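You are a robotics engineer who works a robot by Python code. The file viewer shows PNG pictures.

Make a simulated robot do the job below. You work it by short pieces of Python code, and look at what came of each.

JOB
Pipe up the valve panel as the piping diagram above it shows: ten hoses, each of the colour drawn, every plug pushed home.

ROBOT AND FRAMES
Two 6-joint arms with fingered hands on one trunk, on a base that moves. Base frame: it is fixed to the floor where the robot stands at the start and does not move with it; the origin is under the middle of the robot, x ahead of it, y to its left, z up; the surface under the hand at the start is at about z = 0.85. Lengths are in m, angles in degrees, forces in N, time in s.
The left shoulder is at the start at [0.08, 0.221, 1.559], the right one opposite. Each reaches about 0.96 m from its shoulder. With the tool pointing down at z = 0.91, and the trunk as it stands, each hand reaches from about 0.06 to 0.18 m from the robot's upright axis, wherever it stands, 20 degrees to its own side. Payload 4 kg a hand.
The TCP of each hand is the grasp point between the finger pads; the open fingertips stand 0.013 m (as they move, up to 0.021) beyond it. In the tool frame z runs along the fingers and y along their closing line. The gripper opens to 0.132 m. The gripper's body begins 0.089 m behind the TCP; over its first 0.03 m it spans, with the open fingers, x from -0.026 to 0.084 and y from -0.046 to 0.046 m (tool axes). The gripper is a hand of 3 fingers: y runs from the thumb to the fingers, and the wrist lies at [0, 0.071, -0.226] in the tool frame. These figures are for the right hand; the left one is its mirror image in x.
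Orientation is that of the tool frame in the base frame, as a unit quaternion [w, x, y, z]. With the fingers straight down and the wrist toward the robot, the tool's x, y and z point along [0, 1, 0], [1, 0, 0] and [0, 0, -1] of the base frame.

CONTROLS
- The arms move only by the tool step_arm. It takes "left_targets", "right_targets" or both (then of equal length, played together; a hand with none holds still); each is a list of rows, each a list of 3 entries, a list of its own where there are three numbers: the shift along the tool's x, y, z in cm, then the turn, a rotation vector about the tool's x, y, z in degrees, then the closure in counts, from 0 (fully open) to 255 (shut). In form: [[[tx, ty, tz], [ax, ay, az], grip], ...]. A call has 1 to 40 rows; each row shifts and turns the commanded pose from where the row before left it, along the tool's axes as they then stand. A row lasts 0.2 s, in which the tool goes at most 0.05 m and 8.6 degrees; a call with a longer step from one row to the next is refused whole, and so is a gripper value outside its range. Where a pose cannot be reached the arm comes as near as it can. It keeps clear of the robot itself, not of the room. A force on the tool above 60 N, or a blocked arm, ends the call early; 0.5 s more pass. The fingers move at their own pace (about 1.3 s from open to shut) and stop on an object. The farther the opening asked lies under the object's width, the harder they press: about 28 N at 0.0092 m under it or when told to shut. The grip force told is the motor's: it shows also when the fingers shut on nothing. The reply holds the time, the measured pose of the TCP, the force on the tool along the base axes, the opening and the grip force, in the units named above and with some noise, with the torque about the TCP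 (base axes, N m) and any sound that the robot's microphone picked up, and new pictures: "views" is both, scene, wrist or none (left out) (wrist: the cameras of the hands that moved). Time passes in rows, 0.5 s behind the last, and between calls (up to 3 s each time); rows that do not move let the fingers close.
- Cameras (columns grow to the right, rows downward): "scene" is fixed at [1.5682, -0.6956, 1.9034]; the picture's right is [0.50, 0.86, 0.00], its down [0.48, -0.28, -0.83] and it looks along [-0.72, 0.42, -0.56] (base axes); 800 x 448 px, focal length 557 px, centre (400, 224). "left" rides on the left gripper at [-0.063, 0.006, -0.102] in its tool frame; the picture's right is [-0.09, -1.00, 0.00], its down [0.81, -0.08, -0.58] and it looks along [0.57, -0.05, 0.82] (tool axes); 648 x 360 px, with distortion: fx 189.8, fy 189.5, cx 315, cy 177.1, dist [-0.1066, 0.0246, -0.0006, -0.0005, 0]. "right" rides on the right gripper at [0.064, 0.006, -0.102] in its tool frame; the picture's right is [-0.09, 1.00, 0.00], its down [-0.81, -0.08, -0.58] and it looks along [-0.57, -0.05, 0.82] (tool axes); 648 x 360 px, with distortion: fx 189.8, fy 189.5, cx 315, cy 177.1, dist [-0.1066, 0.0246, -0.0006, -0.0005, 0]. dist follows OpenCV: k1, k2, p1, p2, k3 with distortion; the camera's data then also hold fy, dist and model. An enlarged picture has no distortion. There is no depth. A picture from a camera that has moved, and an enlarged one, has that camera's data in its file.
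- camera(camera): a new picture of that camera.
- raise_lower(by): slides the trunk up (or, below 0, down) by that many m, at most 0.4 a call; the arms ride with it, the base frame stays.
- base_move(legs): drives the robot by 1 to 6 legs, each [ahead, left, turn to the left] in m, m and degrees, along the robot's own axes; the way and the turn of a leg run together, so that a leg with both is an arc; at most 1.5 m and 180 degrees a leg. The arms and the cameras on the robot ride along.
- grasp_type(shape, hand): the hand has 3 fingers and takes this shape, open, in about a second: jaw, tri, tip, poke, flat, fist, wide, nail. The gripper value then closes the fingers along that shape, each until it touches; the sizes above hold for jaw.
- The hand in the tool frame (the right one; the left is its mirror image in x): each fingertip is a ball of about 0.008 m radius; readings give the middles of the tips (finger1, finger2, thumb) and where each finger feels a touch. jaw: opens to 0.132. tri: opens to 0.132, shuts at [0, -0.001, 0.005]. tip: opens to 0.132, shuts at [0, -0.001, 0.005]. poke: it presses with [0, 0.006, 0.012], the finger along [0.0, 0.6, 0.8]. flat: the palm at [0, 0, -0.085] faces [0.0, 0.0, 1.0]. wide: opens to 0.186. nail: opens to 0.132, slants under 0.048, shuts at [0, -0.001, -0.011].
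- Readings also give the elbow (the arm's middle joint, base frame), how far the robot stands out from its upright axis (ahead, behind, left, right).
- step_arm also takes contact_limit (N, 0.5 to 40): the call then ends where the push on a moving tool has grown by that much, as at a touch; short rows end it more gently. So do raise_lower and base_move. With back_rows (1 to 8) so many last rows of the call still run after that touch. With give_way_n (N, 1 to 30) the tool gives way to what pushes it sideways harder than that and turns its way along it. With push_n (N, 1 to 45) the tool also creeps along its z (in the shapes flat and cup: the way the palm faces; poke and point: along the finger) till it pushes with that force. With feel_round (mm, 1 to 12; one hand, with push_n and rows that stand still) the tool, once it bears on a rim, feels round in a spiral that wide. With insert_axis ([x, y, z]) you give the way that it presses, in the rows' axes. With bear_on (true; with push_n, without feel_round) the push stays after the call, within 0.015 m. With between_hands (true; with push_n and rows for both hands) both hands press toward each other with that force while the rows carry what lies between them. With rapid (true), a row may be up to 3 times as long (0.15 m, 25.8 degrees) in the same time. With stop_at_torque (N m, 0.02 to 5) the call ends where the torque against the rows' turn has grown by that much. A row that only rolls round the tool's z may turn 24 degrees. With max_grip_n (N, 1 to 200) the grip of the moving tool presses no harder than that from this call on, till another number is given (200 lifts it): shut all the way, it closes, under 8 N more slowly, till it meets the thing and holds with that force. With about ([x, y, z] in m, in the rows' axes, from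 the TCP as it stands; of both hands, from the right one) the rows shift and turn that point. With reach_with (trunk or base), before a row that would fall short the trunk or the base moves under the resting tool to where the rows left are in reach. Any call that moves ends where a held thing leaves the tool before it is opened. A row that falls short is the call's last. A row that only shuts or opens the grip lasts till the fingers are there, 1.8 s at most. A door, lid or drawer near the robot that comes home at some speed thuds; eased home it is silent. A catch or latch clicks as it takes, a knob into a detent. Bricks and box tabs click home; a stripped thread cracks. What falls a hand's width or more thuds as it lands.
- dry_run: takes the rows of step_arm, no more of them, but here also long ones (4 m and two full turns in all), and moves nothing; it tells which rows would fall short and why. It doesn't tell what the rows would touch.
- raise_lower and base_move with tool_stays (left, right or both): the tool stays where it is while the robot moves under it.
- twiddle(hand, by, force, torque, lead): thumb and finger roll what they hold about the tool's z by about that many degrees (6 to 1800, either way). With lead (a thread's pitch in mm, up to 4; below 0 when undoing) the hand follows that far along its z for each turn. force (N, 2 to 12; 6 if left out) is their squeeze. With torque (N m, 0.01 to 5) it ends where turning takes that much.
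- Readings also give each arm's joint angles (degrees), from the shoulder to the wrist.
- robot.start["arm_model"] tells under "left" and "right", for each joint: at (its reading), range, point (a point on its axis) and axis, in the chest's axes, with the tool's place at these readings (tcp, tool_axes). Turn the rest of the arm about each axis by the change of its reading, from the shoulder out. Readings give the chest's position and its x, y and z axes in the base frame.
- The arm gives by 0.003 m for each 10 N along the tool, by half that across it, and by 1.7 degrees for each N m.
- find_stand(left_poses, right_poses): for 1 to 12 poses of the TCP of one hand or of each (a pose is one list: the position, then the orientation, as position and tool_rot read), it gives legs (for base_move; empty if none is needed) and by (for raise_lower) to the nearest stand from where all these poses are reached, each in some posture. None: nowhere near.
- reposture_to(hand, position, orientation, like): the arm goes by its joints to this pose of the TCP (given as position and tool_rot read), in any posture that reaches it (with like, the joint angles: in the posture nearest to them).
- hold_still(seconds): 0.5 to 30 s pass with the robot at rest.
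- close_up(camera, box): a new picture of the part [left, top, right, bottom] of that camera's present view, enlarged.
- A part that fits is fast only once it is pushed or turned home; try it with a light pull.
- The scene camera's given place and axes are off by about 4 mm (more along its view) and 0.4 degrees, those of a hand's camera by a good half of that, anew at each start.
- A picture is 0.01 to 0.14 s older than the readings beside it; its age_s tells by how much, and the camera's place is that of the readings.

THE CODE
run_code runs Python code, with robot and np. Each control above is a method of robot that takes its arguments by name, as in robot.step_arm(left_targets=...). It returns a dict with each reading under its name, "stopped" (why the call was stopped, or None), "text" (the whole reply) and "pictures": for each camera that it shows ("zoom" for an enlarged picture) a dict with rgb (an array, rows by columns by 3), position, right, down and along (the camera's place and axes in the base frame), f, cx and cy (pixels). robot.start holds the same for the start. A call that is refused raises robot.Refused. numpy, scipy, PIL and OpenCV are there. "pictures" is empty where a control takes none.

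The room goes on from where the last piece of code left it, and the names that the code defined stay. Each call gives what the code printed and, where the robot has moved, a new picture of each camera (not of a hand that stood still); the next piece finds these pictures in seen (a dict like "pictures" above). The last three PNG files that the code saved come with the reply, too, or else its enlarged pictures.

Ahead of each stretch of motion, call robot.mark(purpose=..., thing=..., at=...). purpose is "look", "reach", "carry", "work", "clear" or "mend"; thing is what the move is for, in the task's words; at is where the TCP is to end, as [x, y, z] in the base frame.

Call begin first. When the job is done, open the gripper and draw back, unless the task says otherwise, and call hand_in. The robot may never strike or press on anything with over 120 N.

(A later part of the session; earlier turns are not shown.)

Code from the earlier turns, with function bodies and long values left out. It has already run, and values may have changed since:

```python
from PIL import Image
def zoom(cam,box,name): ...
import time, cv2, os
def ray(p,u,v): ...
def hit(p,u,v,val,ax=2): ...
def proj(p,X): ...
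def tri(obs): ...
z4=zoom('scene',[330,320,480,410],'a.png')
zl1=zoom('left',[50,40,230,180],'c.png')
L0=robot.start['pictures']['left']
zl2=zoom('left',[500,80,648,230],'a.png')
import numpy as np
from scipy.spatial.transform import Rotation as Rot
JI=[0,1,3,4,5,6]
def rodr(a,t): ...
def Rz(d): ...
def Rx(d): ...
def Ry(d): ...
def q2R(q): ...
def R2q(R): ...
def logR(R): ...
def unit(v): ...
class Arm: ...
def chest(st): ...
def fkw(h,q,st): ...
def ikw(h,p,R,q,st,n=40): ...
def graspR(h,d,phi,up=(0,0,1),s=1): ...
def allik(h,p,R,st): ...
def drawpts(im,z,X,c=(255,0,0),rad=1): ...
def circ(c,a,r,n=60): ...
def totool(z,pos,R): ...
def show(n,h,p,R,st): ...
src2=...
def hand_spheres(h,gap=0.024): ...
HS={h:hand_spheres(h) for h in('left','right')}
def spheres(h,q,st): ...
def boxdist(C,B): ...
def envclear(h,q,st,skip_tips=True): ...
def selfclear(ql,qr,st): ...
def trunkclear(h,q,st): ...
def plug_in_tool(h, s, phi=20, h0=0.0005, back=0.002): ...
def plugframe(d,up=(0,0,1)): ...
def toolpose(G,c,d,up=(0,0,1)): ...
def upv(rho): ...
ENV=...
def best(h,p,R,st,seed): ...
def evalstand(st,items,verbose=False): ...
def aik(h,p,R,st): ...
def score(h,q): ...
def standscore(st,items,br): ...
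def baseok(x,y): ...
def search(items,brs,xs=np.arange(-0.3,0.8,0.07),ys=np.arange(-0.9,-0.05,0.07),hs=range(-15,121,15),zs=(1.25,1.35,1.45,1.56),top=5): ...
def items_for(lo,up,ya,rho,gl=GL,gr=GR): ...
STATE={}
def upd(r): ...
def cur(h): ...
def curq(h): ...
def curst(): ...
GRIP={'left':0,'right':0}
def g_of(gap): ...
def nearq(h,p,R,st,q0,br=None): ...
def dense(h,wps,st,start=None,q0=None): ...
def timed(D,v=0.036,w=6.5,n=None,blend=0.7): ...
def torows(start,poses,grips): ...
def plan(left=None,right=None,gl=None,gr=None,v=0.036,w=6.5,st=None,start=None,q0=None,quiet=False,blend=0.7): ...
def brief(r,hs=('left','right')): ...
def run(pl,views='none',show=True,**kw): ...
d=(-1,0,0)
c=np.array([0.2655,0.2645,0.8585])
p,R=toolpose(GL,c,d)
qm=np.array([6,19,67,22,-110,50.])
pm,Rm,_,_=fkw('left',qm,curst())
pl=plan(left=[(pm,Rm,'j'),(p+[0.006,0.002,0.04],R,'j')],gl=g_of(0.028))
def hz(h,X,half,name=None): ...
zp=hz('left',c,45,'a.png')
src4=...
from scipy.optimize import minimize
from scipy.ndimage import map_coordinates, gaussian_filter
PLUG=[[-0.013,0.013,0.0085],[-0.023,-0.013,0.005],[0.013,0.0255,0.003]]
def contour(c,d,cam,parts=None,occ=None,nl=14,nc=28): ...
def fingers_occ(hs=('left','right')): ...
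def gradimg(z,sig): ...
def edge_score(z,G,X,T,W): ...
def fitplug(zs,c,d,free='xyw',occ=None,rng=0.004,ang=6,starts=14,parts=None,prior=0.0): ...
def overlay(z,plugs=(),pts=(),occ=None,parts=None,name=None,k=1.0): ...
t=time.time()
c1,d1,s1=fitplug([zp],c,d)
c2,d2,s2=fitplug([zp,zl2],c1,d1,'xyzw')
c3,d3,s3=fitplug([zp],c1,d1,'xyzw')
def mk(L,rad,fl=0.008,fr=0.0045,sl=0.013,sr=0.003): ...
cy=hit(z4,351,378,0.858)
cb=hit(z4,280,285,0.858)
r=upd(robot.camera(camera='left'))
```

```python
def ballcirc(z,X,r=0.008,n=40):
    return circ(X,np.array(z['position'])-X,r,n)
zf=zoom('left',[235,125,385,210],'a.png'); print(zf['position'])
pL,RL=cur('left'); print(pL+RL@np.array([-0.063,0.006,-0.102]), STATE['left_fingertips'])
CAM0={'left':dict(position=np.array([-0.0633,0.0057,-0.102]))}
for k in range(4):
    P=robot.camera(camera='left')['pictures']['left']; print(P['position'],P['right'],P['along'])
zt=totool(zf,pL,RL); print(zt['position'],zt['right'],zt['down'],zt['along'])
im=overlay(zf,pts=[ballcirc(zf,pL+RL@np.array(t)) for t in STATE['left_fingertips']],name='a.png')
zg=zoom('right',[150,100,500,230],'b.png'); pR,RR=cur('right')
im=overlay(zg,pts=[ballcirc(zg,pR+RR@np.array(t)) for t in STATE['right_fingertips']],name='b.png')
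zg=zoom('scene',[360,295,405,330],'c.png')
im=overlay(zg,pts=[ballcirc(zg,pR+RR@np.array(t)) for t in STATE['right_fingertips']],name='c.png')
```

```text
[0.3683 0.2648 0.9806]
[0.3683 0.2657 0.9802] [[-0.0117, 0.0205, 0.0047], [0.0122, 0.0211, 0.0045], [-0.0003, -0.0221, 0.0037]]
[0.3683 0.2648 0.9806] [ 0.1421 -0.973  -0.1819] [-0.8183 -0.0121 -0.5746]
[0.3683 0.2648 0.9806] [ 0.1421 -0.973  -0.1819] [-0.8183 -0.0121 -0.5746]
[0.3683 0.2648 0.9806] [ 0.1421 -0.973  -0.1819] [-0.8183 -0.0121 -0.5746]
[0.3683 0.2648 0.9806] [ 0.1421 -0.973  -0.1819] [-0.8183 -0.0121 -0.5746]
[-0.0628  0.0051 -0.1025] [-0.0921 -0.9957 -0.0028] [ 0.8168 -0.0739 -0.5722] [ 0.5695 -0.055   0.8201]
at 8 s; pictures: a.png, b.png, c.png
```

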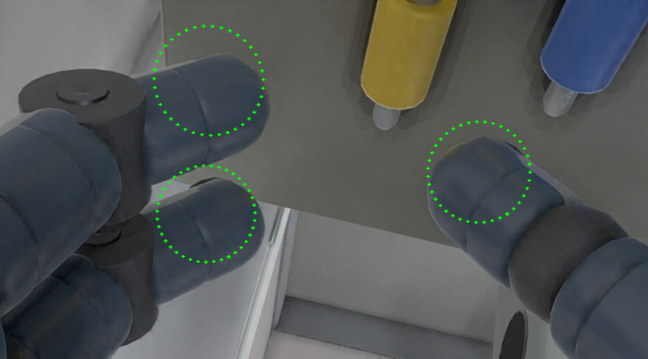

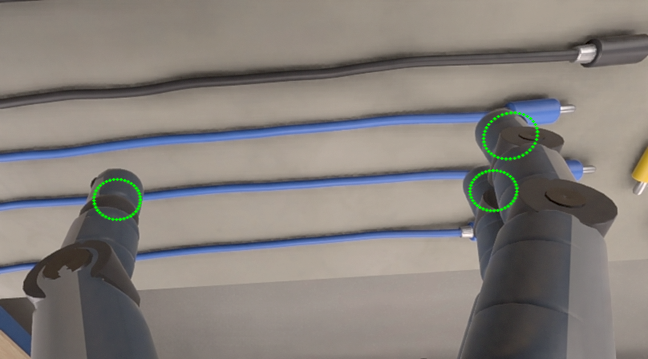

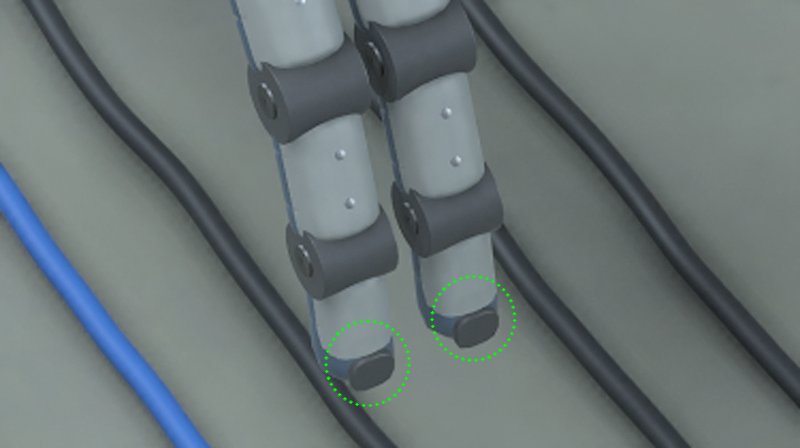

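```python
PLUG=mk(0.013,0.0075)
CORR={'left':np.array([-0.0004,-0.0025,0,0,0,0.]),'right':np.array([0.0005,0.0022,0,0,0,0.]),'scene':np.zeros(6)}
def fix(z,cam,c=None):
    c=CORR[cam] if c is None else c; B=np.stack([z['right'],z['down'],z['along']],1); u,_,vt=np.linalg.svd(B); B=u@vt
    t=dict(z); t['position']=np.array(z['position'])+B@c[:3]; B=B@Rot.from_rotvec(c[3:]).as_matrix()
    t['right'],t['down'],t['along']=B.T; return t
zz=[fix(zp,'left'),fix(zl2,'left')]
print(fitplug(zz[:1],[0.265,0.26,0.8575],(-1,0,0),'xyzw'),fitplug(zz,[0.265,0.26,0.8575],(-1,0,0),'xyzw'))
c1,d1,s1=fitplug(zz[:1],[0.265,0.26,0.8575],(-1,0,0)); print(c1,d1,s1)
overlay(zz[0],[(c1,d1)],name='a.png')
exec(src2.replace('Rr=0.0165','Rr=0.0155'))
GL=plug_in_tool('left',-1,17,0.0008,0.0015); print(GL)
p,R=toolpose(GL,c1,d1); print(p)
```

```text
(array([0.2594, 0.2602, 0.8532]), array([-1.    , -0.0007,  0.    ]), np.float64(0.7791452374219715)) (array([0.2663, 0.2607, 0.8588]), array([-0.9999, -0.0125,  0.    ]), np.float64(0.544936775191781))
[0.2639 0.2604 0.8575] [-1.      0.0038  0.    ] 0.6805282439302432
(array([[ 0.9523,  0.0452,  0.3018],
       [ 0.0873, -0.988 , -0.1275],
       [ 0.2924,  0.1477, -0.9448]]), array([-0.0037,  0.0006,  0.0069]))
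[0.2675 0.2598 0.8644]
at 8 s; pictures: a.png
```

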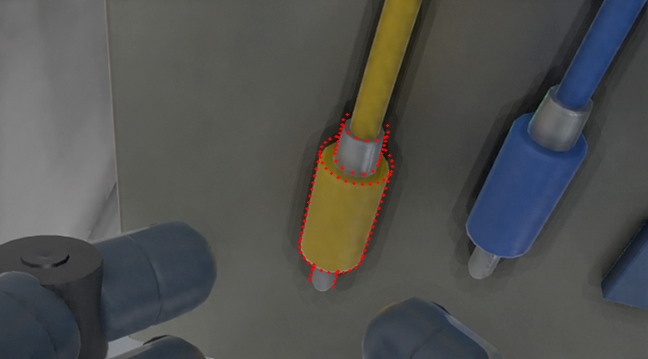

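```python
PLUG=mk(0.0125,0.0074,fl=0.008,fr=0.0043)
c1=np.array([0.2643,0.2604,0.8575]); p,R=toolpose(GL,c1,(-1,0,0))
pl=plan(left=[(p+[0,0,0.016],R,'l'),(p+[0,0,-0.004],R,'l')],gl=g_of(0.024),v=0.005)
r=run(pl,contact_limit=2.5); print(p, STATE['left_fingertips'])
def tipsw(h):
    p,R=cur(h); return np.array(STATE[h+'_fingertips'])@R.T+p
print(tipsw('left'))
zq=fix(hz('left',c1,45),'left'); occ=fingers_occ(('left',))
c2,d2,s2=fitplug([zq],c1,(-1,0,0),occ=occ); print(c2,d2,s2, fitplug([zq,zz[0]],c1,(-1,0,0),'xyzw'))
overlay(zq,[(c2,d2)],occ=occ,name='a.png');
```

```text
left 12 rows {'margin': (5.8, 0, 'J4'), 'env': (0.0, 6, 17, 'brA0'), 'trunk': -0.033, 'jump': 1} end [  17.  -15.   94.   27. -101.   83.]
arm-arm (0.302, 11)
left [0.2679, 0.2597, 0.8687] F [-1.1, 0.2, 3.0] M [-0.1, 0.02, -0.04] gap 0.0228 grip 0.1 q [17.6, -16.0, 0.0, 96.3, 27.4, -102.5, 83.1]
t 10.9 stopped stopped in row 12 (left hand): the force on the tool changed by as much as was asked; the commanded pose now lies on the row's line, as far along as the tool got st [-0.002  0.     0.     1.559] ['left_touch: [-, -, [-0.0045, -0.0219, 0.015]]', "stopped in row 12 (left hand): the force on the tool changed by as much as was asked; the commanded pose now lies on the row's line, as far along as the tool got"]
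[0.268  0.2598 0.8644] [[-0.0126, 0.0208, 0.0049], [0.0118, 0.0201, 0.0052], [0.0003, -0.0208, 0.0046]]
[[0.2775 0.282  0.8634]
 [0.2542 0.2792 0.8703]
 [0.2671 0.2397 0.8614]]
[0.2647 0.261  0.8575] [-1.     0.001  0.   ] 0.691472967752713 (array([0.2615, 0.2609, 0.8551]), array([-1.    , -0.0042,  0.    ]), np.float64(0.6569584695424268))
at 11 s; pictures: scene, left, a.png
```

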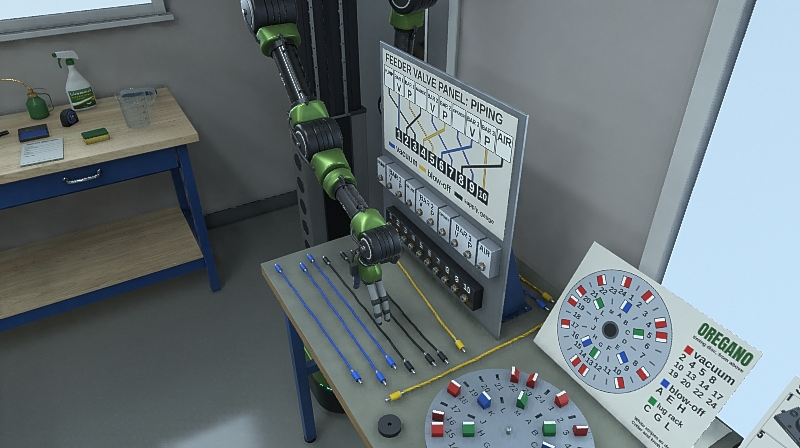

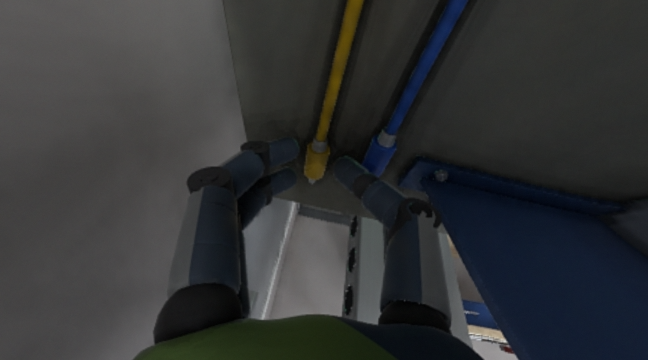

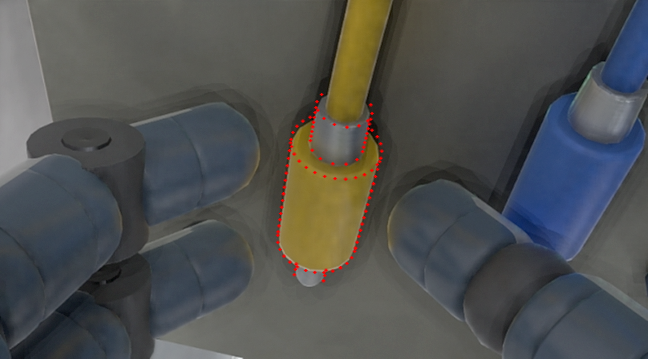

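```python
GL=plug_in_tool('left',-1,12,0.0036,0.001); print(GL)
c1=np.array([0.2645,0.2608,0.8575]); p,R=toolpose(GL,c1,(-1,0,0)); print(p)
for t in [(-.012,.0157,.005),(.012,.0157,.005),(0,-.0167,.004)]: print(p+R@t)
pl=plan(left=[(p+[0,0,-0.0008],R,'l')],v=0.003,w=3)
r=run(pl); print(tipsw('left'))
r=upd(robot.step_arm(left_targets=[[[0,0,0],[0,0,0],255]])); GRIP['left']=255; brief(r,('left',)); print(STATE['left_fingertips']); print(tipsw('left'))
zq=fix(hz('left',c1,45),'left'); occ=fingers_occ(('left',))
c2,d2,s2=fitplug([zq],c1,(-1,0,0),occ=occ); print(c2,d2,s2)
overlay(zq,[(c2,d2)],occ=occ,name='a.png');
```

```text
(array([[ 0.9739,  0.0668,  0.2167],
       [ 0.0906, -0.9907, -0.1016],
       [ 0.2079,  0.1185, -0.9709]]), array([-0.003 ,  0.0005,  0.0093]))
[0.2675 0.2603 0.8668]
[0.2771 0.2774 0.8613]
[0.2537 0.2753 0.8663]
[0.2678 0.2442 0.8609]
left 4 rows {'margin': (13.2, 0, 'J4'), 'env': (0.0, 0, 17, 'brA0'), 'trunk': -0.041, 'jump': 2} end [ 20. -18.  98.  29. -99.  78.]
arm-arm (0.302, 3)
left [0.2677, 0.2609, 0.8691] F [-2.3, 0.2, 5.9] M [-0.11, 0.01, -0.06] gap 0.0245 grip 0.0 q [20.9, -18.8, 0.0, 99.0, 29.2, -99.8, 77.5]
t 12.2 stopped None st [-0.003 -0.     0.     1.559] ['left_touch: [-, -, [-0.0045, -0.0233, 0.0143]]']
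[[0.2777 0.2831 0.8641]
 [0.2538 0.2803 0.8687]
 [0.2677 0.2407 0.8623]]
left [0.2687, 0.2607, 0.8687] F [-0.41, -1.18, 5.85] M [-0.05, -0.01, 0.02] gap 0.0088 grip 26.8 q [20.7, -18.9, 0.0, 99.3, 29.1, -99.6, 77.9]
t 13.9 stopped None st [-0.003 -0.001  0.006  1.559] ['left_touch: [[-0.0122, 0.0063, 0.0077], [0.0123, 0.0053, 0.0127], [-0.0034, -0.006, 0.0079]]']
[[-0.012, 0.0095, 0.0058], [0.0121, 0.0071, 0.0042], [0.0, -0.009, 0.0009]]
[[0.2786 0.2717 0.8617]
 [0.2556 0.2671 0.8679]
 [0.2691 0.2519 0.8668]]
[0.2651 0.2598 0.8575] [-0.9976 -0.0694  0.    ] 0.6749698199721746
at 14 s; pictures: scene, left, a.png
```

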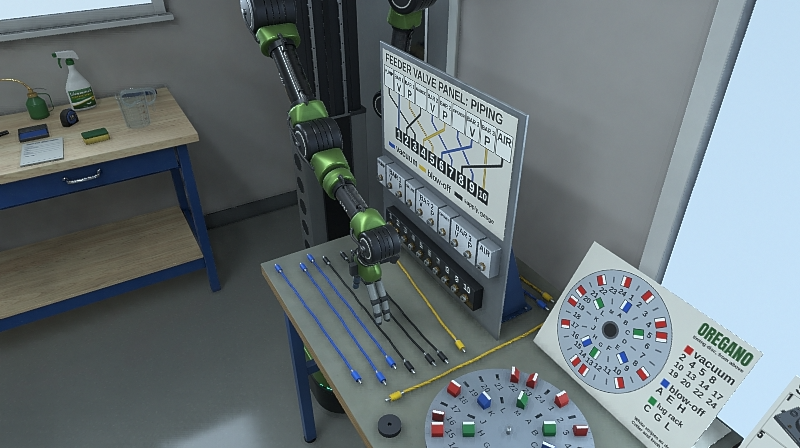

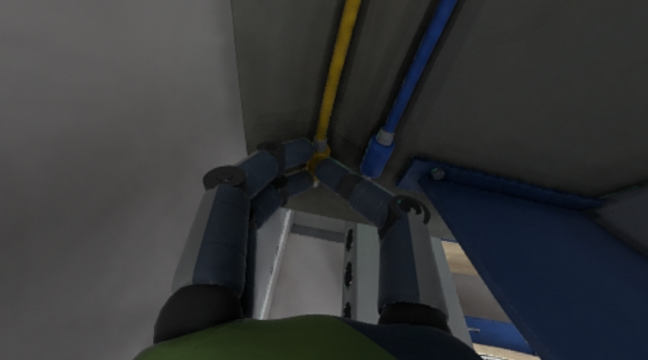

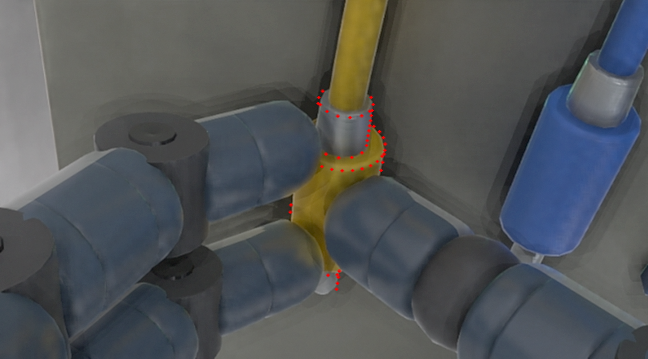

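```python
robot.mark(purpose='carry',thing='yellow hose',at=[0.268,0.26,0.88])
p,R=cur('left')
r=run(plan(left=[(p+[0,0,0.012],R,'l')],v=0.004)); print(STATE['left_fingertips']); print(tipsw('left'))
zq=fix(hz('left',c1,45,'a.png'),'left')
```

```text
left 6 rows {'margin': (13.7, 5, 'J4'), 'env': (0.001, 0, 17, 'brA0'), 'trunk': -0.042, 'jump': 1} end [  20.  -19.  101.   29. -101.   79.]
arm-arm (0.302, 5)
left [0.2685, 0.2612, 0.8784] F [-0.1, -0.9, 7.9] M [0.0, -0.07, -0.02] gap 0.0 grip 12.7 q [20.9, -19.3, 0.0, 101.2, 29.2, -101.0, 78.4]
t 15.6 stopped stopped in row 6 (left hand): the held thing left the tool; the commanded pose is now the measured one st [-0.002 -0.001  0.     1.559] ['left_touch: [-, -, [-0.0047, -0.0042, 0.0113]]', 'stopped in row 6 (left hand): the held thing left the tool; the commanded pose is now the measured one']
[[-0.0126, 0.005, 0.0047], [0.0123, 0.0038, 0.0054], [0.0005, -0.0052, 0.0016]]
[[0.2795 0.2677 0.8719]
 [0.2551 0.2644 0.8761]
 [0.268  0.2562 0.8763]]
at 16 s; pictures: scene, left, a.png
```

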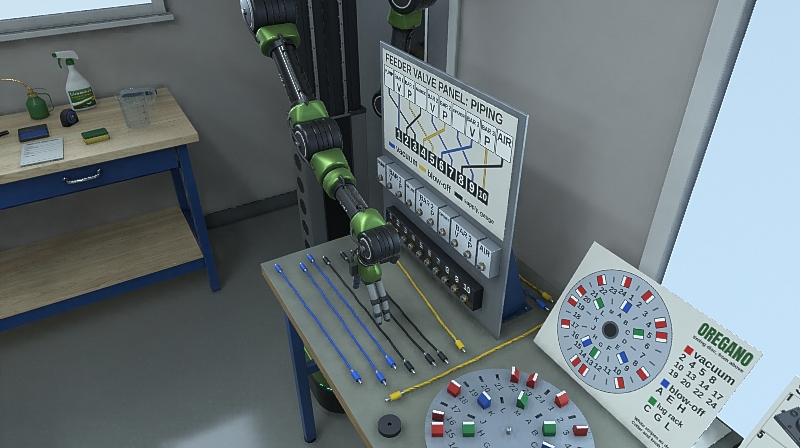

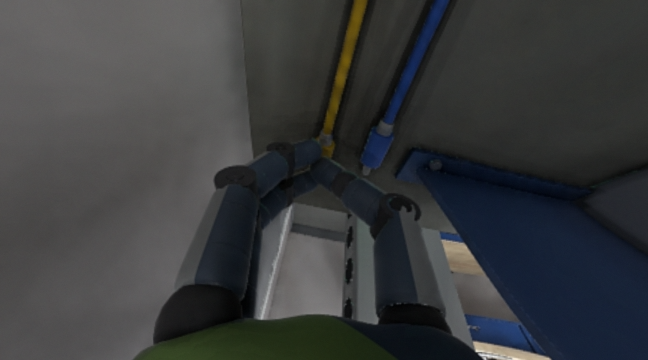

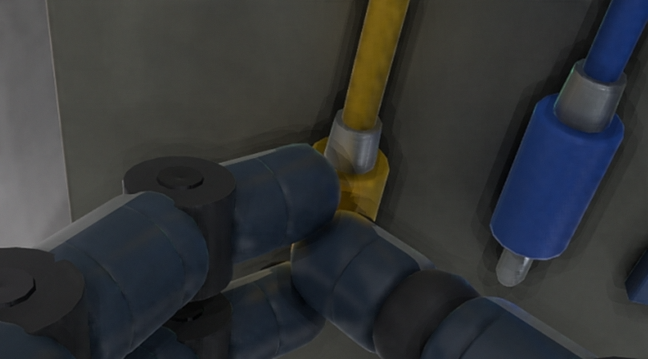

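```python
robot.mark(purpose='mend',thing='near plug of the yellow hose behind the panel',at=[0.27,0.285,0.905])
p,R=cur('left')
pl=plan(left=[(p+[0.001,0.003,0.014],R,'l'),(p+[0.004,0.025,0.028],R,'l')],gl=g_of(0.03),v=0.015)
r=run(pl)
r=upd(robot.grasp_type(shape='nail',hand='left')); GRIP['left']=0; brief(r,('left',)); print(STATE['left_fingertips'])
p,R=cur('left'); c1=np.array([0.2645,0.2608,0.8575])
r=run(plan(left=[(np.array([0.268,0.262,0.895]),R,'l')],gl=g_of(0.026),v=0.006)); print(STATE['left_fingertips'])
zq=fix(zoom('left',[170,100,470,270],'a.png'),'left')
```

```text
left 5 rows {'margin': (7.3, 4, 'J4'), 'env': (0.002, 0, 17, 'brA0'), 'trunk': -0.045, 'jump': 2} end [  25.  -17.  104.   28. -108.   77.]
arm-arm (0.302, 4)
left [0.2702, 0.281, 0.905] F [0.2, -0.1, -0.2] M [0.0, -0.01, -0.01] gap 0.0299 grip 0.0 q [25.7, -18.4, 0.0, 104.8, 28.3, -107.6, 76.4]
t 17.0 stopped None st [-0.001 -0.006 -0.052  1.558] ['the left wrist leant on something, up to 22 N']
left [0.2699, 0.2812, 0.905] F [-0.2, -1.1, -0.2] M [0.01, -0.02, 0.04] gap 0.1315 grip 0.0 q [25.9, -18.3, 0.0, 104.7, 28.2, -107.8, 76.1]
t 17.9 stopped None st [-0.001 -0.009 -0.023  1.558] ['the left wrist leant on something, up to 31 N', 'hardest press of base, trunk or arm so far: 31 N']
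[[-0.0122, 0.0718, 0.006], [0.0117, 0.0733, 0.0056], [-0.0001, -0.0735, 0.0061]]
left 6 rows {'margin': (7.1, 0, 'J4'), 'env': (0.003, 5, 17, 'brA0'), 'trunk': -0.047, 'jump': 1} end [  22.  -19.  104.   29. -105.   79.]
arm-arm (0.302, 5)
left [0.2704, 0.2671, 0.893] F [0.6, -0.1, -0.5] M [0.01, -0.02, -0.02] gap 0.0296 grip 2.4 q [21.8, -19.3, 0.0, 103.9, 29.2, -103.9, 78.9]
t 19.7 stopped None st [-0.003  0.     0.     1.558] ['the left wrist leant on something, up to 32 N', 'hardest press of base, trunk or arm so far: 32 N']
[[-0.0122, 0.0217, -0.0108], [0.0116, 0.0244, -0.0111], [0.0001, -0.0238, -0.0122]]
at 20 s; hardest press of base, trunk or arm so far: 32 N; pictures: scene, left, a.png
```

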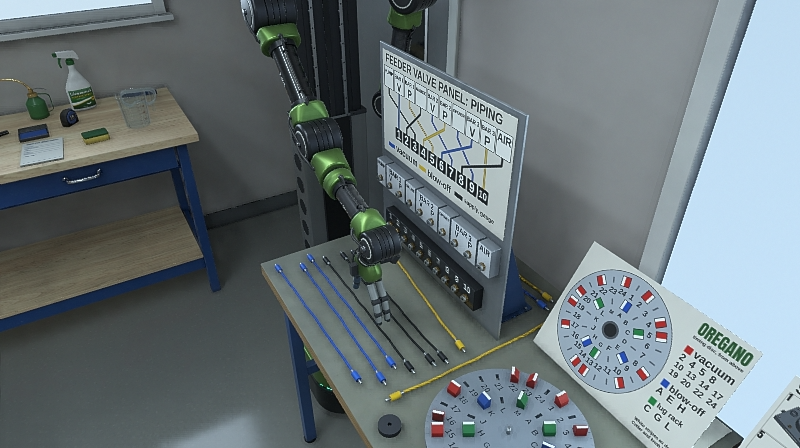

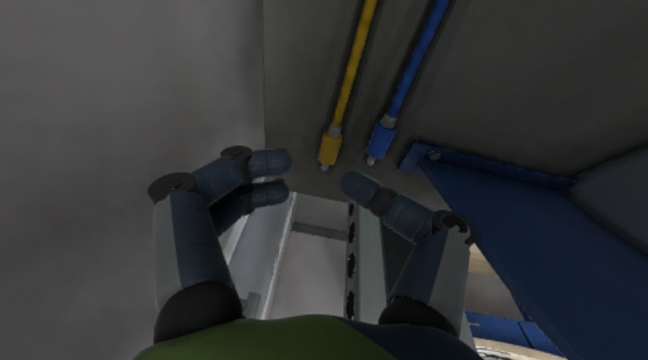

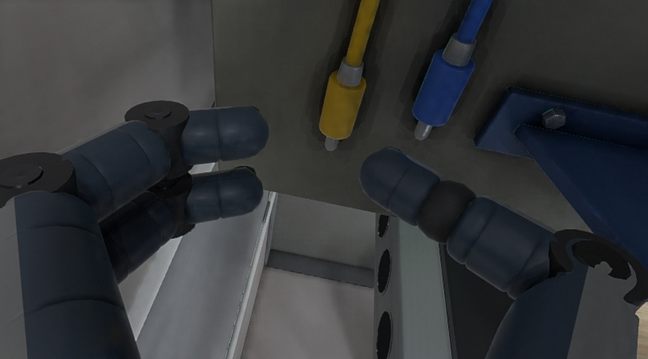

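```python
def ext(q,st):
    p,R,P,A=fkw('left',np.array(q)[JI],st); C,rr=spheres('left',np.array(q)[JI],st); i=np.argmax(C[:,1]+rr); return P[4],A[4],i,C[i],C[i,1]+rr[i]
print(ext([25.9,-18.3,0,104.7,28.2,-107.8,76.1],(-0.001,-0.009,0,1.558)))
print(ext([21.8,-19.3,0,103.9,29.2,-103.9,78.9],(-0.003,0,0,1.558)))
print(ext([20.9,-19.3,0,101.2,29.2,-101.0,78.4],(-0.002,-0.001,0,1.558)))
print(ext([17.9,-14.7,0,101.2,27.9,-109.7,87.9],(-0.002,0,0,1.558)))
zt=totool(zq,*cur('left'))
for n,p,x in [('pip',(20,172),-0.022),('dip',(157,110),-0.021),('tip',(242,135),-0.012),('tip2',(238,193),0.012),('tpip',(592,255),-0.011),('tdip',(446,208),0),('ttip',(387,175),0)]: print(n,hit(zt,*p,x,0))
print(proj(zt,np.array(STATE['left_fingertips'])))
zs=zoom('scene',[400,0,800,330],'a.png')
P=seen['left']; Image.fromarray((255*(cv2.resize(P['rgb'],None,fx=2,fy=2,interpolation=cv2.INTER_CUBIC)/255.)**0.6).astype(np.uint8)).save('b.png')
Image.fromarray((255*(cv2.resize(L0['rgb'],None,fx=2,fy=2,interpolation=cv2.INTER_CUBIC)/255.)**0.6).astype(np.uint8)).save('c.png')
```

```text
(array([0.3105, 0.3241, 1.1309]), array([ 0.4117, -0.7798,  0.4716]), np.int64(29), array([0.3056, 0.3335, 1.1252]), np.float64(0.3785076934816574))
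(array([0.3081, 0.3132, 1.1218]), array([ 0.3668, -0.7935,  0.4856]), np.int64(29), array([0.3037, 0.3227, 1.1159]), np.float64(0.3677027583408729))
(array([0.3071, 0.3072, 1.106 ]), array([ 0.3756, -0.791 ,  0.4829]), np.int64(29), array([0.3026, 0.3167, 1.1002]), np.float64(0.36172372654560275))
(array([0.3452, 0.307 , 1.1271]), array([ 0.2988, -0.8322,  0.467 ]), np.int64(29), array([0.3416, 0.317 , 1.1215]), np.float64(0.36201744296798716))
pip [-0.022   0.0525 -0.0502]
dip [-0.021   0.0389 -0.0223]
tip [-0.012   0.0199 -0.0159]
tip2 [ 0.012   0.0222 -0.0119]
tpip [-0.011  -0.0571 -0.0501]
tdip [ 0.     -0.0371 -0.0259]
ttip [ 0.     -0.0229 -0.0126]
[[238.2967 124.5324]
 [231.2709 189.932 ]
 [389.468  174.5975]]
at 20 s; hardest press of base, trunk or arm so far: 32 N; pictures: a.png, b.png, c.png
```

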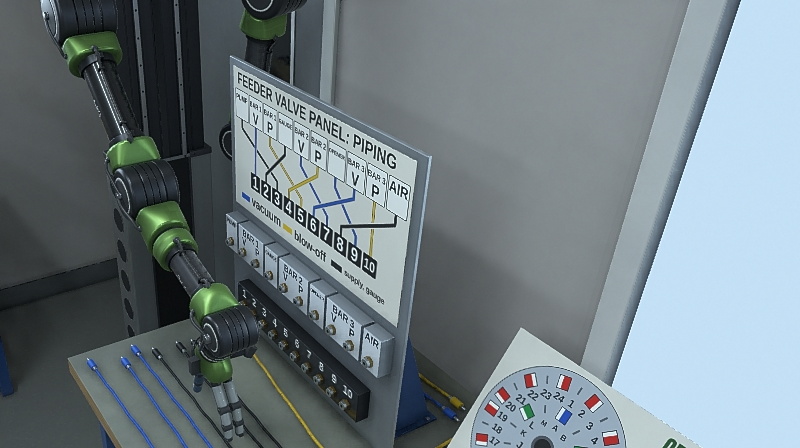

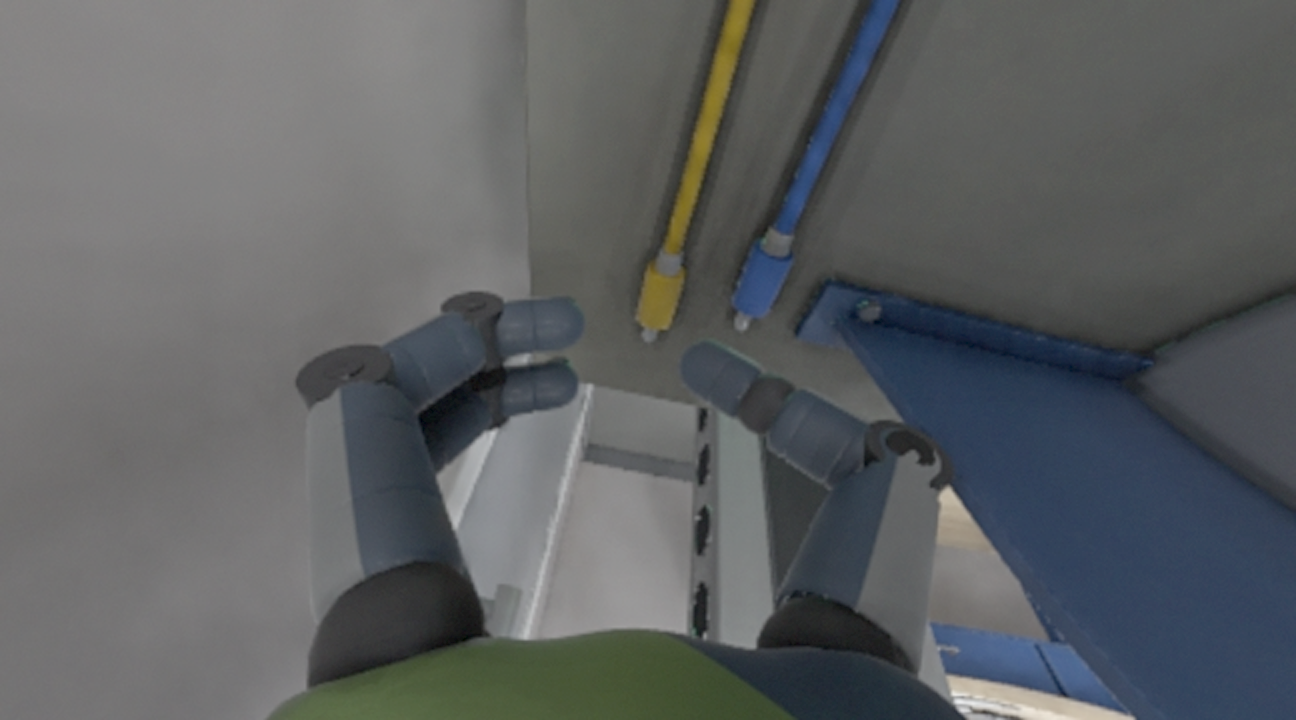

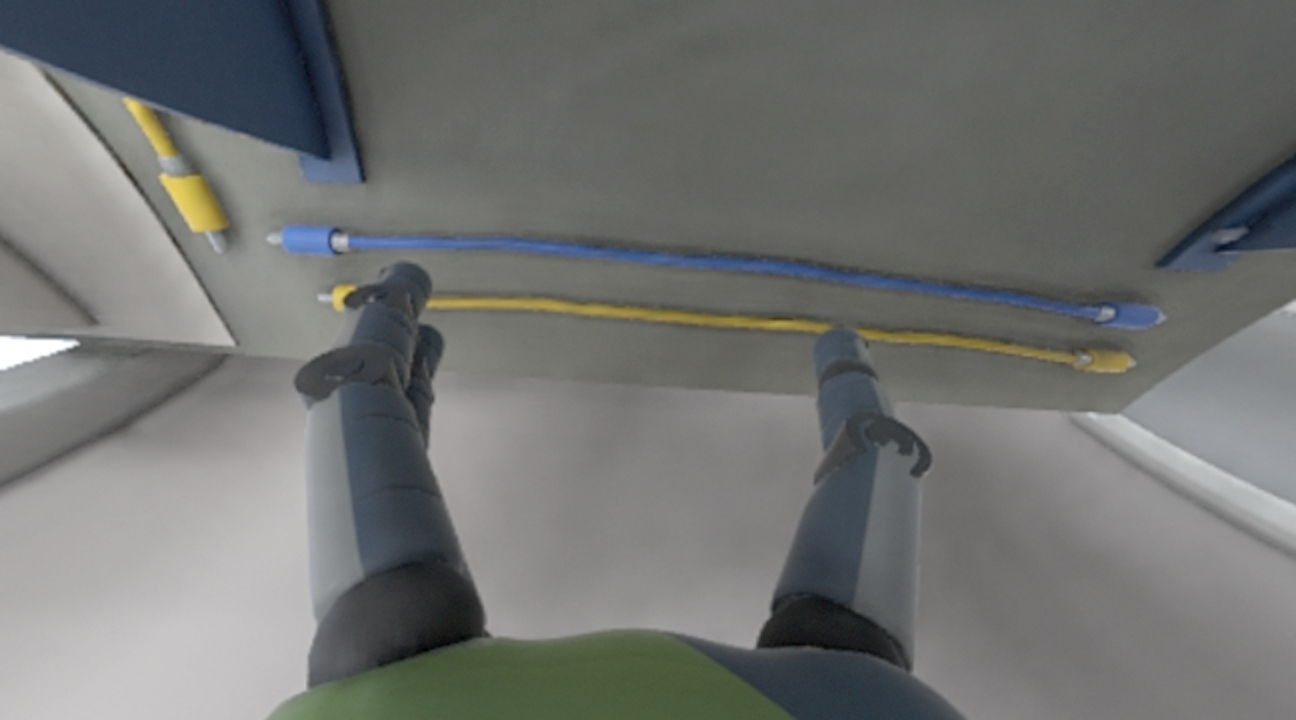

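```python
ENV['wall']=[-1.5,2.5,0.376,0.6,0,2.5]
src5='''
def grasp_geom(h,s,phi,ht,hr,back=0.0005,zt=-0.0115,Rr=0.0150):
    sg=(1 if h=='right' else -1)*s; hf=hr+0.024*np.sin(np.radians(phi)); side=-sg
    lt,lr,lf=[np.sqrt(Rr**2-k**2) for k in(ht,hr,hf)]; al=np.sqrt(0.024**2-(hf-hr)**2-(lr-lf)**2)/2
    Fr=np.array([-al,side*lr,hr]);Ff=np.array([al,side*lf,hf]); x=unit(Ff-Fr); M=(Fr+Ff)/2
    T=np.array([0,-side*lt,ht]); T[0]=M[0]-((T[1]-M[1])*x[1]+(T[2]-M[2])*x[2])/x[0]
    x=x*sg; y=unit(M-T); z=np.cross(x,y); L=np.linalg.norm(M-T)
    R=np.stack([x,y,z],1)@Rx(-np.degrees(0.001/L))
    return R,(M+T)/2-R@np.array([0,-0.0003,zt])-np.array([back,0,0])
def hand_spheres(h,gap=0.024,shape='nail'):
    gy=gap/2+0.008; S=[]
    if shape=='nail':
        for x in(-0.012,0.012): S+=[(x,gy,-.011,.008),(x,gy+.007,-.018,.0085),(x,gy+.014,-.024,.0105),(x,gy+.023,-.037,.010),(x,gy+.031,-.05,.012),(x,0.040,-.068,.012),(x,.027,-.085,.014)]
        S+=[(0,-gy,-.012,.008),(0,-gy-.014,-.026,.011),(0,-gy-.024,-.038,.011),(0,-gy-.034,-.05,.013),(0,-.044,-.067,.013),(0,-.032,-.084,.015)]
    else:
        for x in(-0.012,0.012): S+=[(x,gy,0.005,.008),(x,gy+.004,-.008,.0085),(x,gy+.009,-.022,.0105),(x,gy+.013,-.035,.010),(x,gy+.017,-.049,.012),(x,0.033,-.067,.012),(x,.027,-.085,.014)]
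        S+=[(0,-gy-.001,.004,.008),(0,-gy-.009,-.018,.011),(0,-gy-.015,-.032,.011),(0,-gy-.022,-.046,.013),(0,-.039,-.065,.013),(0,-.032,-.084,.015)]
    S+=[(0,.02,-.112,.027),(0,-.02,-.112,.027),(0,0,-.135,.035),(-.033,0,-.135,.016),(0,.012,-.155,.042),(0,.03,-.178,.042),(.070,.006,-.110,.017),(.05,.008,-.13,.011)]
    S=np.array(S)
    if h=='left': S[:,0]*=-1
    return S
def fingers_occ(hs=('left','right')):
    Cs=[];rs=[]
    for h in hs:
        p,R=cur(h); tips=np.array(STATE[h+'_fingertips']); nl=STATE[h+'_shape']=='nail'
        for i,t in enumerate(tips):
            sg=-1 if i==2 else 1
            pts=np.array([t,t+([0,sg*.015,-.014] if nl else [0,sg*.008,-.025]),[t[0],t[1]+sg*((.034 if i==2 else .031) if nl else (.022 if i==2 else .017)),-.049]])
            for a,b,rr in((pts[0],pts[1],.0088),(pts[1],pts[2],.011)):
                for u in np.linspace(0,1,6): Cs.append(p+R@(a+(b-a)*u)); rs.append(rr)
    return np.array(Cs),np.array(rs)
def trunkclear(h,q,st):
    C,r=spheres(h,q,st); C=(C-np.array([st[0],st[1],0]))@Rz(st[2])
    return (boxdist(C[:-5],np.array([[-0.25,0.0,-0.125,0.125,0,2.0]]))[:,0]-r[:-5]).min()
'''
open('kin5.py','w').write(src5); exec(src5)
HS['left']=hand_spheres('left',0.025,'nail')
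zq=fix(hz('left',c1,45),'left'); c2,d2,s2=fitplug([zq],c1,(-1,0,0),occ=fingers_occ(('left',))); print(c2,d2,s2)
overlay(zq,[(c2,d2)],name='a.png')
G5=grasp_geom('left',-1,6,0.0026,0.0026); print(G5)
p,R=toolpose(G5,c2,d2); print(p)
for t in [(-.012,.0205,-.011),(.012,.0205,-.011),(0,-.0205,-.012)]: print(p+R@t)
pl=plan(left=[(p+[0,0,0.015],R,'l'),(p+[0,0,-0.003],R,'l')],gl=g_of(0.025),v=0.005)
C,rr=spheres('left',pl['q']['left'],curst()); print((C[:,1]+rr).max())
```

```text
[0.2623 0.2585 0.8575] [-1.    -0.005  0.   ] 0.7795315609677029
(array([[ 0.9941,  0.0199,  0.1063],
       [ 0.0279, -0.9968, -0.0743],
       [ 0.1045,  0.0768, -0.9915]]), array([ 0.0004, -0.001 , -0.0082]))
[0.2619 0.2595 0.8493]
[0.2745 0.2795 0.8606]
[0.2506 0.2787 0.8631]
[0.2637 0.2381 0.8597]
left 12 rows {'margin': (11.5, 0, 'J4'), 'env': (-0.012, 11, 17, 'brA0'), 'trunk': -0.019, 'jump': 2} end [ 24. -21.  97.  31. -95.  68.]
arm-arm (0.302, 11)
0.36637067911360366
at 20 s; hardest press of base, trunk or arm so far: 32 N; pictures: a.png
```

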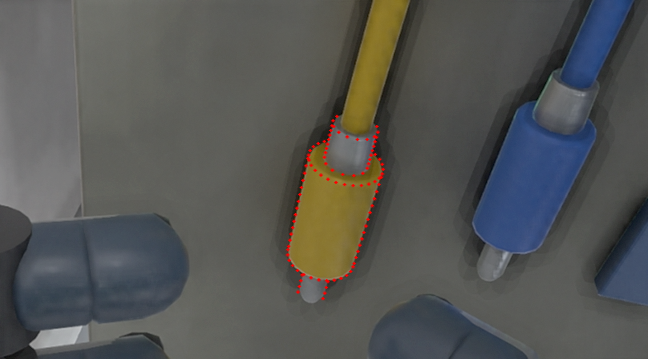

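```python
P=fix(seen['left'],'left')
a=hit(P,838/2,318/2,0.854); print(a, hit(P,1140/2,380/2,0.854), hit(P,797/2,333/2,0.854), hit(P,830/2,281/2,0.854))
for u,v in[(880,385),(960,495),(1030,605),(1110,715)]: print(hit(P,u/2,v/2,a[0],0))
Z=fix(zl2,'left'); b=hit(Z,422,110,0.854); print(b,hit(Z,647,110,b[0],0))
Z=fix(zl1,'left'); b=hit(Z,388,109,0.854); print(b,hit(Z,45,0,b[0],0))
print(C[14:20],rr[14:20])
print(robot.dry_run(left_targets=pl['rows']['left'])['text'])
```

```text
[0.2683 0.1856 0.854 ] [0.2732 0.042  0.854 ] [0.256  0.1976 0.854 ] [0.2837 0.1977 0.854 ]
[0.2683 0.178  0.8875]
[0.2683 0.1639 0.9258]
[0.2683 0.1578 0.9529]
[0.2683 0.1546 0.9699]
[0.2734 0.1882 0.854 ] [0.2734 0.1729 0.8995]
[0.747  0.1887 0.854 ] [0.747  0.1615 0.9334]
[[0.2639 0.2374 0.8566]
 [0.2657 0.2224 0.8694]
 [0.2673 0.2115 0.8806]
 [0.2688 0.2007 0.8917]
 [0.2704 0.2099 0.9094]
 [0.2719 0.2206 0.9271]] [0.008 0.011 0.011 0.013 0.013 0.015]
every row is in reach
left fingertips at the last pose, as now bent (base frame): [[0.274, 0.28, 0.859], [0.25, 0.282, 0.861], [0.263, 0.234, 0.857]]
at 20 s; hardest press of base, trunk or arm so far: 32 N; pictures: scene
```

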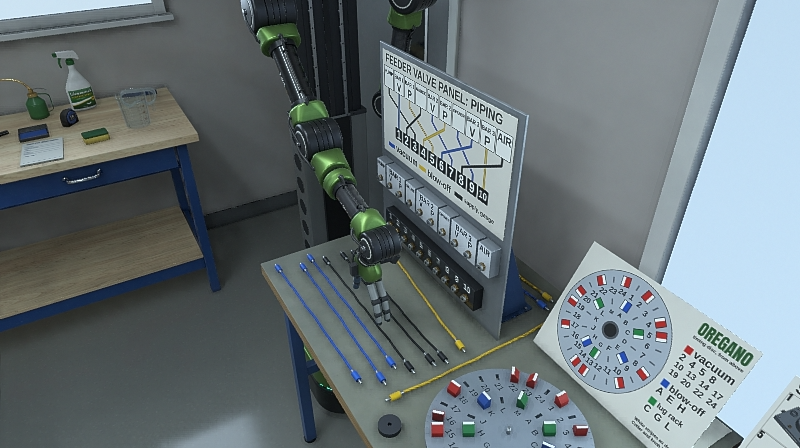

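```python
for n in list(ENV):
    if n.startswith('br'): del ENV[n]
for n,x in(('brA',0.271),('brB',0.747)):
    ENV[n+'f']=[x-0.015,x+0.015,0.05,0.199,0.85,0.855]
    for k in range(20): ENV[n+str(k)]=[x-0.003,x+0.003,0.05,0.188-0.34*0.02*k,0.85,0.854+0.02*(k+1)]
cb,db,sb=fitplug([zq],hit(zq,524,190,0.8575),(-1,0,0)); print(cb,db,sb)
overlay(zq,[(c2,d2),(cb,db)],name='a.png');
```

```text
[0.2797 0.2236 0.8575] [-0.9993 -0.0378  0.    ] 0.6950642195864449
at 20 s; hardest press of base, trunk or arm so far: 32 N; pictures: a.png
```

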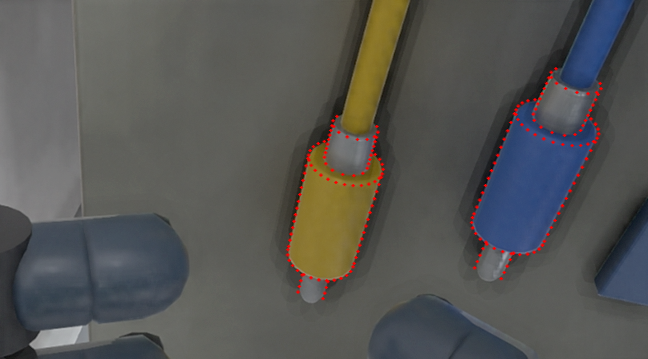

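```python
robot.mark(purpose='reach',thing='near plug of the yellow hose behind the panel',at=p.tolist())
p,R=toolpose(G5,c2+[0,0.0025,0],d2)
pl=plan(left=[(p+[0,0,0.017],R,'l'),(p+[0,0,-0.004],R,'l')],gl=g_of(0.0225),v=0.005)
r=run(pl,contact_limit=2.0); print(p, STATE['left_fingertips']); print(tipsw('left'))
zq=fix(hz('left',c1,45,'a.png'),'left')
```

```text
left 12 rows {'margin': (11.5, 0, 'J4'), 'env': (0.007, 3, 29, 'wall'), 'trunk': -0.019, 'jump': 2} end [ 24. -20.  96.  30. -96.  67.]
arm-arm (0.302, 11)
left [0.2617, 0.2616, 0.8515] F [-0.5, -0.5, 0.1] M [0.0, -0.01, 0.02] gap 0.0228 grip 0.1 q [25.3, -21.3, 0.0, 98.1, 30.3, -96.7, 66.6]
t 22.7 stopped stopped in row 12 (left hand): the force on the tool changed by as much as was asked; the commanded pose now lies on the row's line, as far along as the tool got st [-0.003 -0.     0.     1.558] ['left_touch: [-, -, [-0.0054, -0.0225, -0.0052]]', 'hardest press of base, trunk or arm so far: 32 N', "stopped in row 12 (left hand): the force on the tool changed by as much as was asked; the commanded pose now lies on the row's line, as far along as the tool got"]
[0.2619 0.262  0.8493] [[-0.0113, 0.0194, -0.0106], [0.012, 0.0196, -0.0108], [-0.0003, -0.0192, -0.0119]]
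[[0.2736 0.2805 0.8623]
 [0.2505 0.28   0.8649]
 [0.2637 0.2416 0.8618]]
at 23 s; hardest press of base, trunk or arm so far: 32 N; pictures: scene, left, a.png
```

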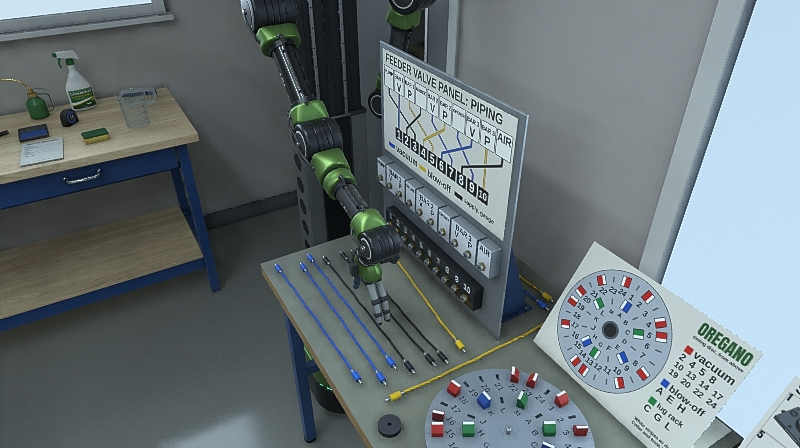

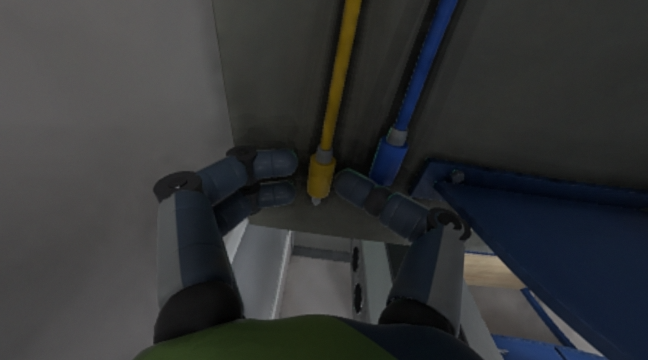

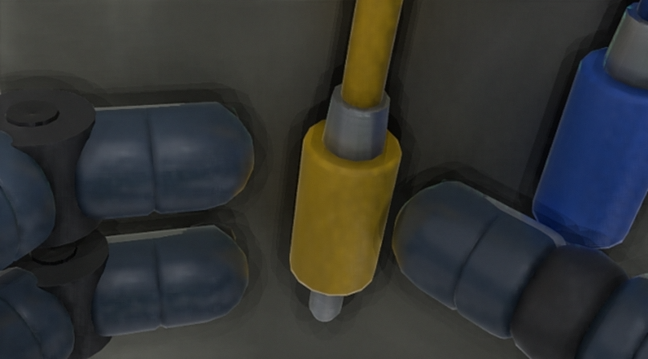

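```python
Z3=[0,0,0]
r=upd(robot.step_arm(left_targets=[[Z3,Z3,g_of(0.019)]]*4,push_n=3)); brief(r,('left',)); print(tipsw('left'))
r=upd(robot.step_arm(left_targets=[[Z3,Z3,255]],push_n=3,max_grip_n=5)); GRIP['left']=255; brief(r,('left',)); print(STATE['left_fingertips']); print(tipsw('left'))
zq=fix(hz('left',c1,45,'a.png'),'left')
```

```text
left [0.2622, 0.2627, 0.85] F [-0.5, -0.01, 1.83] M [-0.12, -0.05, -0.02] gap 0.0182 grip 0.0 q [25.4, -21.3, 0.0, 97.8, 30.3, -96.5, 66.3]
t 23.9 stopped None st [-0.004 -0.     0.     1.559] ['left_touch: [-, -, [-0.005, -0.0151, -0.0038]]', 'hardest press of base, trunk or arm so far: 32 N']
[[0.2751 0.2797 0.8603]
 [0.2511 0.2777 0.8629]
 [0.2633 0.2451 0.8612]]
left [0.2613, 0.2613, 0.8489] F [0.0, -0.4, 0.5] M [-0.02, 0.0, 0.01] gap 0.0122 grip 4.7 q [25.2, -21.4, 0.0, 97.9, 30.3, -96.4, 66.5]
t 24.9 stopped None st [-0.003  0.     0.     1.559] ['left_touch: [[-0.0105, 0.0073, -0.012], [0.0121, 0.0074, -0.0088], [-0.0012, -0.0083, -0.0101]]', 'hardest press of base, trunk or arm so far: 32 N']
[[-0.0121, 0.0133, -0.0111], [0.0123, 0.0129, -0.0105], [-0.0001, -0.014, -0.012]]
[[0.2742 0.2741 0.8596]
 [0.2499 0.273  0.8616]
 [0.263  0.2465 0.8597]]
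at 25 s; hardest press of base, trunk or arm so far: 32 N; pictures: scene, left, a.png
```

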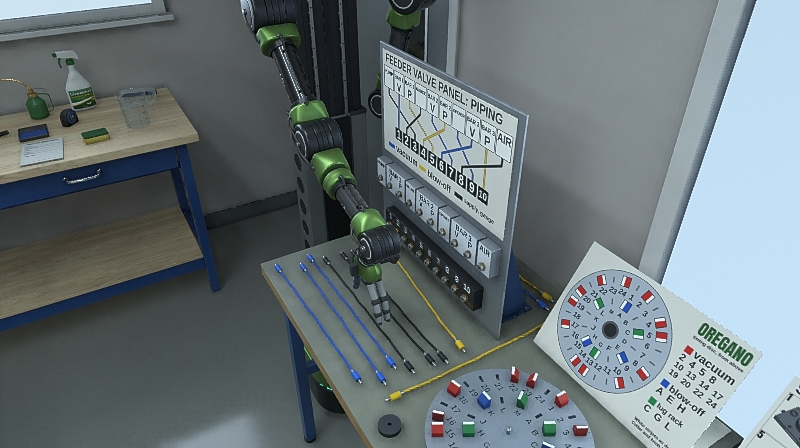

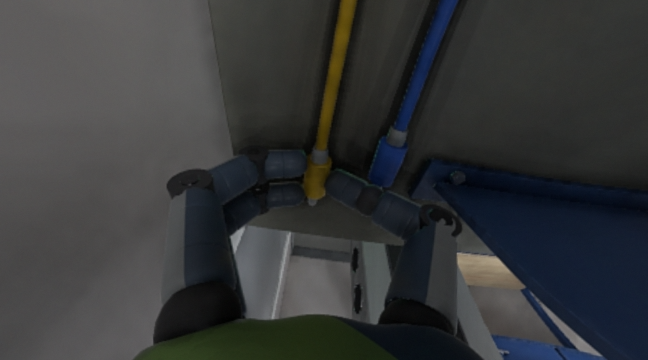

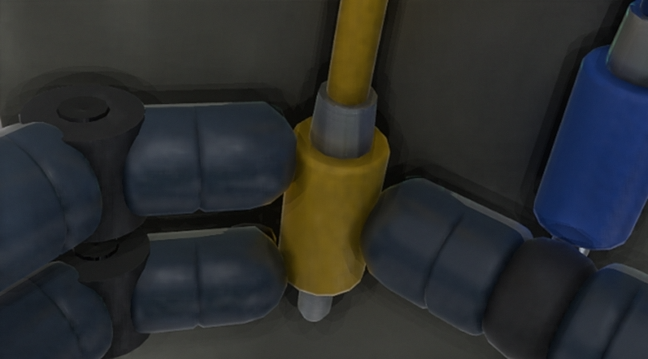

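```python
robot.mark(purpose='carry',thing='yellow hose',at=[0.265,0.257,0.90])
p,R=cur('left')
r=run(plan(left=[(p+[0.001,-0.001,0.02],R,'l'),(p+[0.008,-0.006,0.055],R,'l')],v=0.008)); print(STATE['left_fingertips'])
def plugpose(h,G):
    p,R=cur(h); F=R@G[0].T; return p-F@G[1],F[:,0],F
def inhand(h,G,name=None,half=42,free='xyzwp',prior=3.0,extra=()):
    c,d,F=plugpose(h,G); z=fix(hz(h,c,half),h); occ=fingers_occ((h,))
    c2,d2,s2=fitplug([z]+list(extra),c,d,free,occ=occ,rng=0.003,ang=8,prior=prior); p,R=cur(h)
    print(h,'plug in tool',R.T@(c2-p),R.T@d2,'score',round(s2,2),'nominal',R.T@(c-p),R.T@d)
    overlay(z,[(c2,d2)],occ=occ,name=name); return c2,d2,z
c3,d3,zq=inhand('left',G5,'a.png')
```

```text
left 10 rows {'margin': (12.3, 9, 'J4'), 'env': (0.008, 1, 29, 'wall'), 'trunk': -0.02, 'jump': 1} end [  22.  -22.  108.   32. -103.   74.]
arm-arm (0.302, 9)
left [0.2688, 0.2566, 0.9043] F [-0.4, 0.1, 1.0] M [0.03, 0.01, 0.0] gap 0.012 grip 5.2 q [23.1, -22.9, 0.0, 108.4, 31.7, -103.1, 73.0]
t 27.4 stopped None st [-0.003  0.     0.     1.559] ['left_touch: [[-0.0106, 0.0078, -0.0104], [0.0104, 0.0062, -0.0085], [0.0003, -0.0066, -0.0113]]', 'hardest press of base, trunk or arm so far: 32 N']
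[[-0.0121, 0.0133, -0.0111], [0.0123, 0.0129, -0.0105], [-0.0001, -0.014, -0.012]]
left plug in tool [ 0.0012 -0.0014 -0.0068] [0.9959 0.0209 0.0881] score 0.64 nominal [ 0.0005 -0.0004 -0.0082] [0.9941 0.0199 0.1063]
at 28 s; hardest press of base, trunk or arm so far: 32 N; pictures: scene, left, a.png
```

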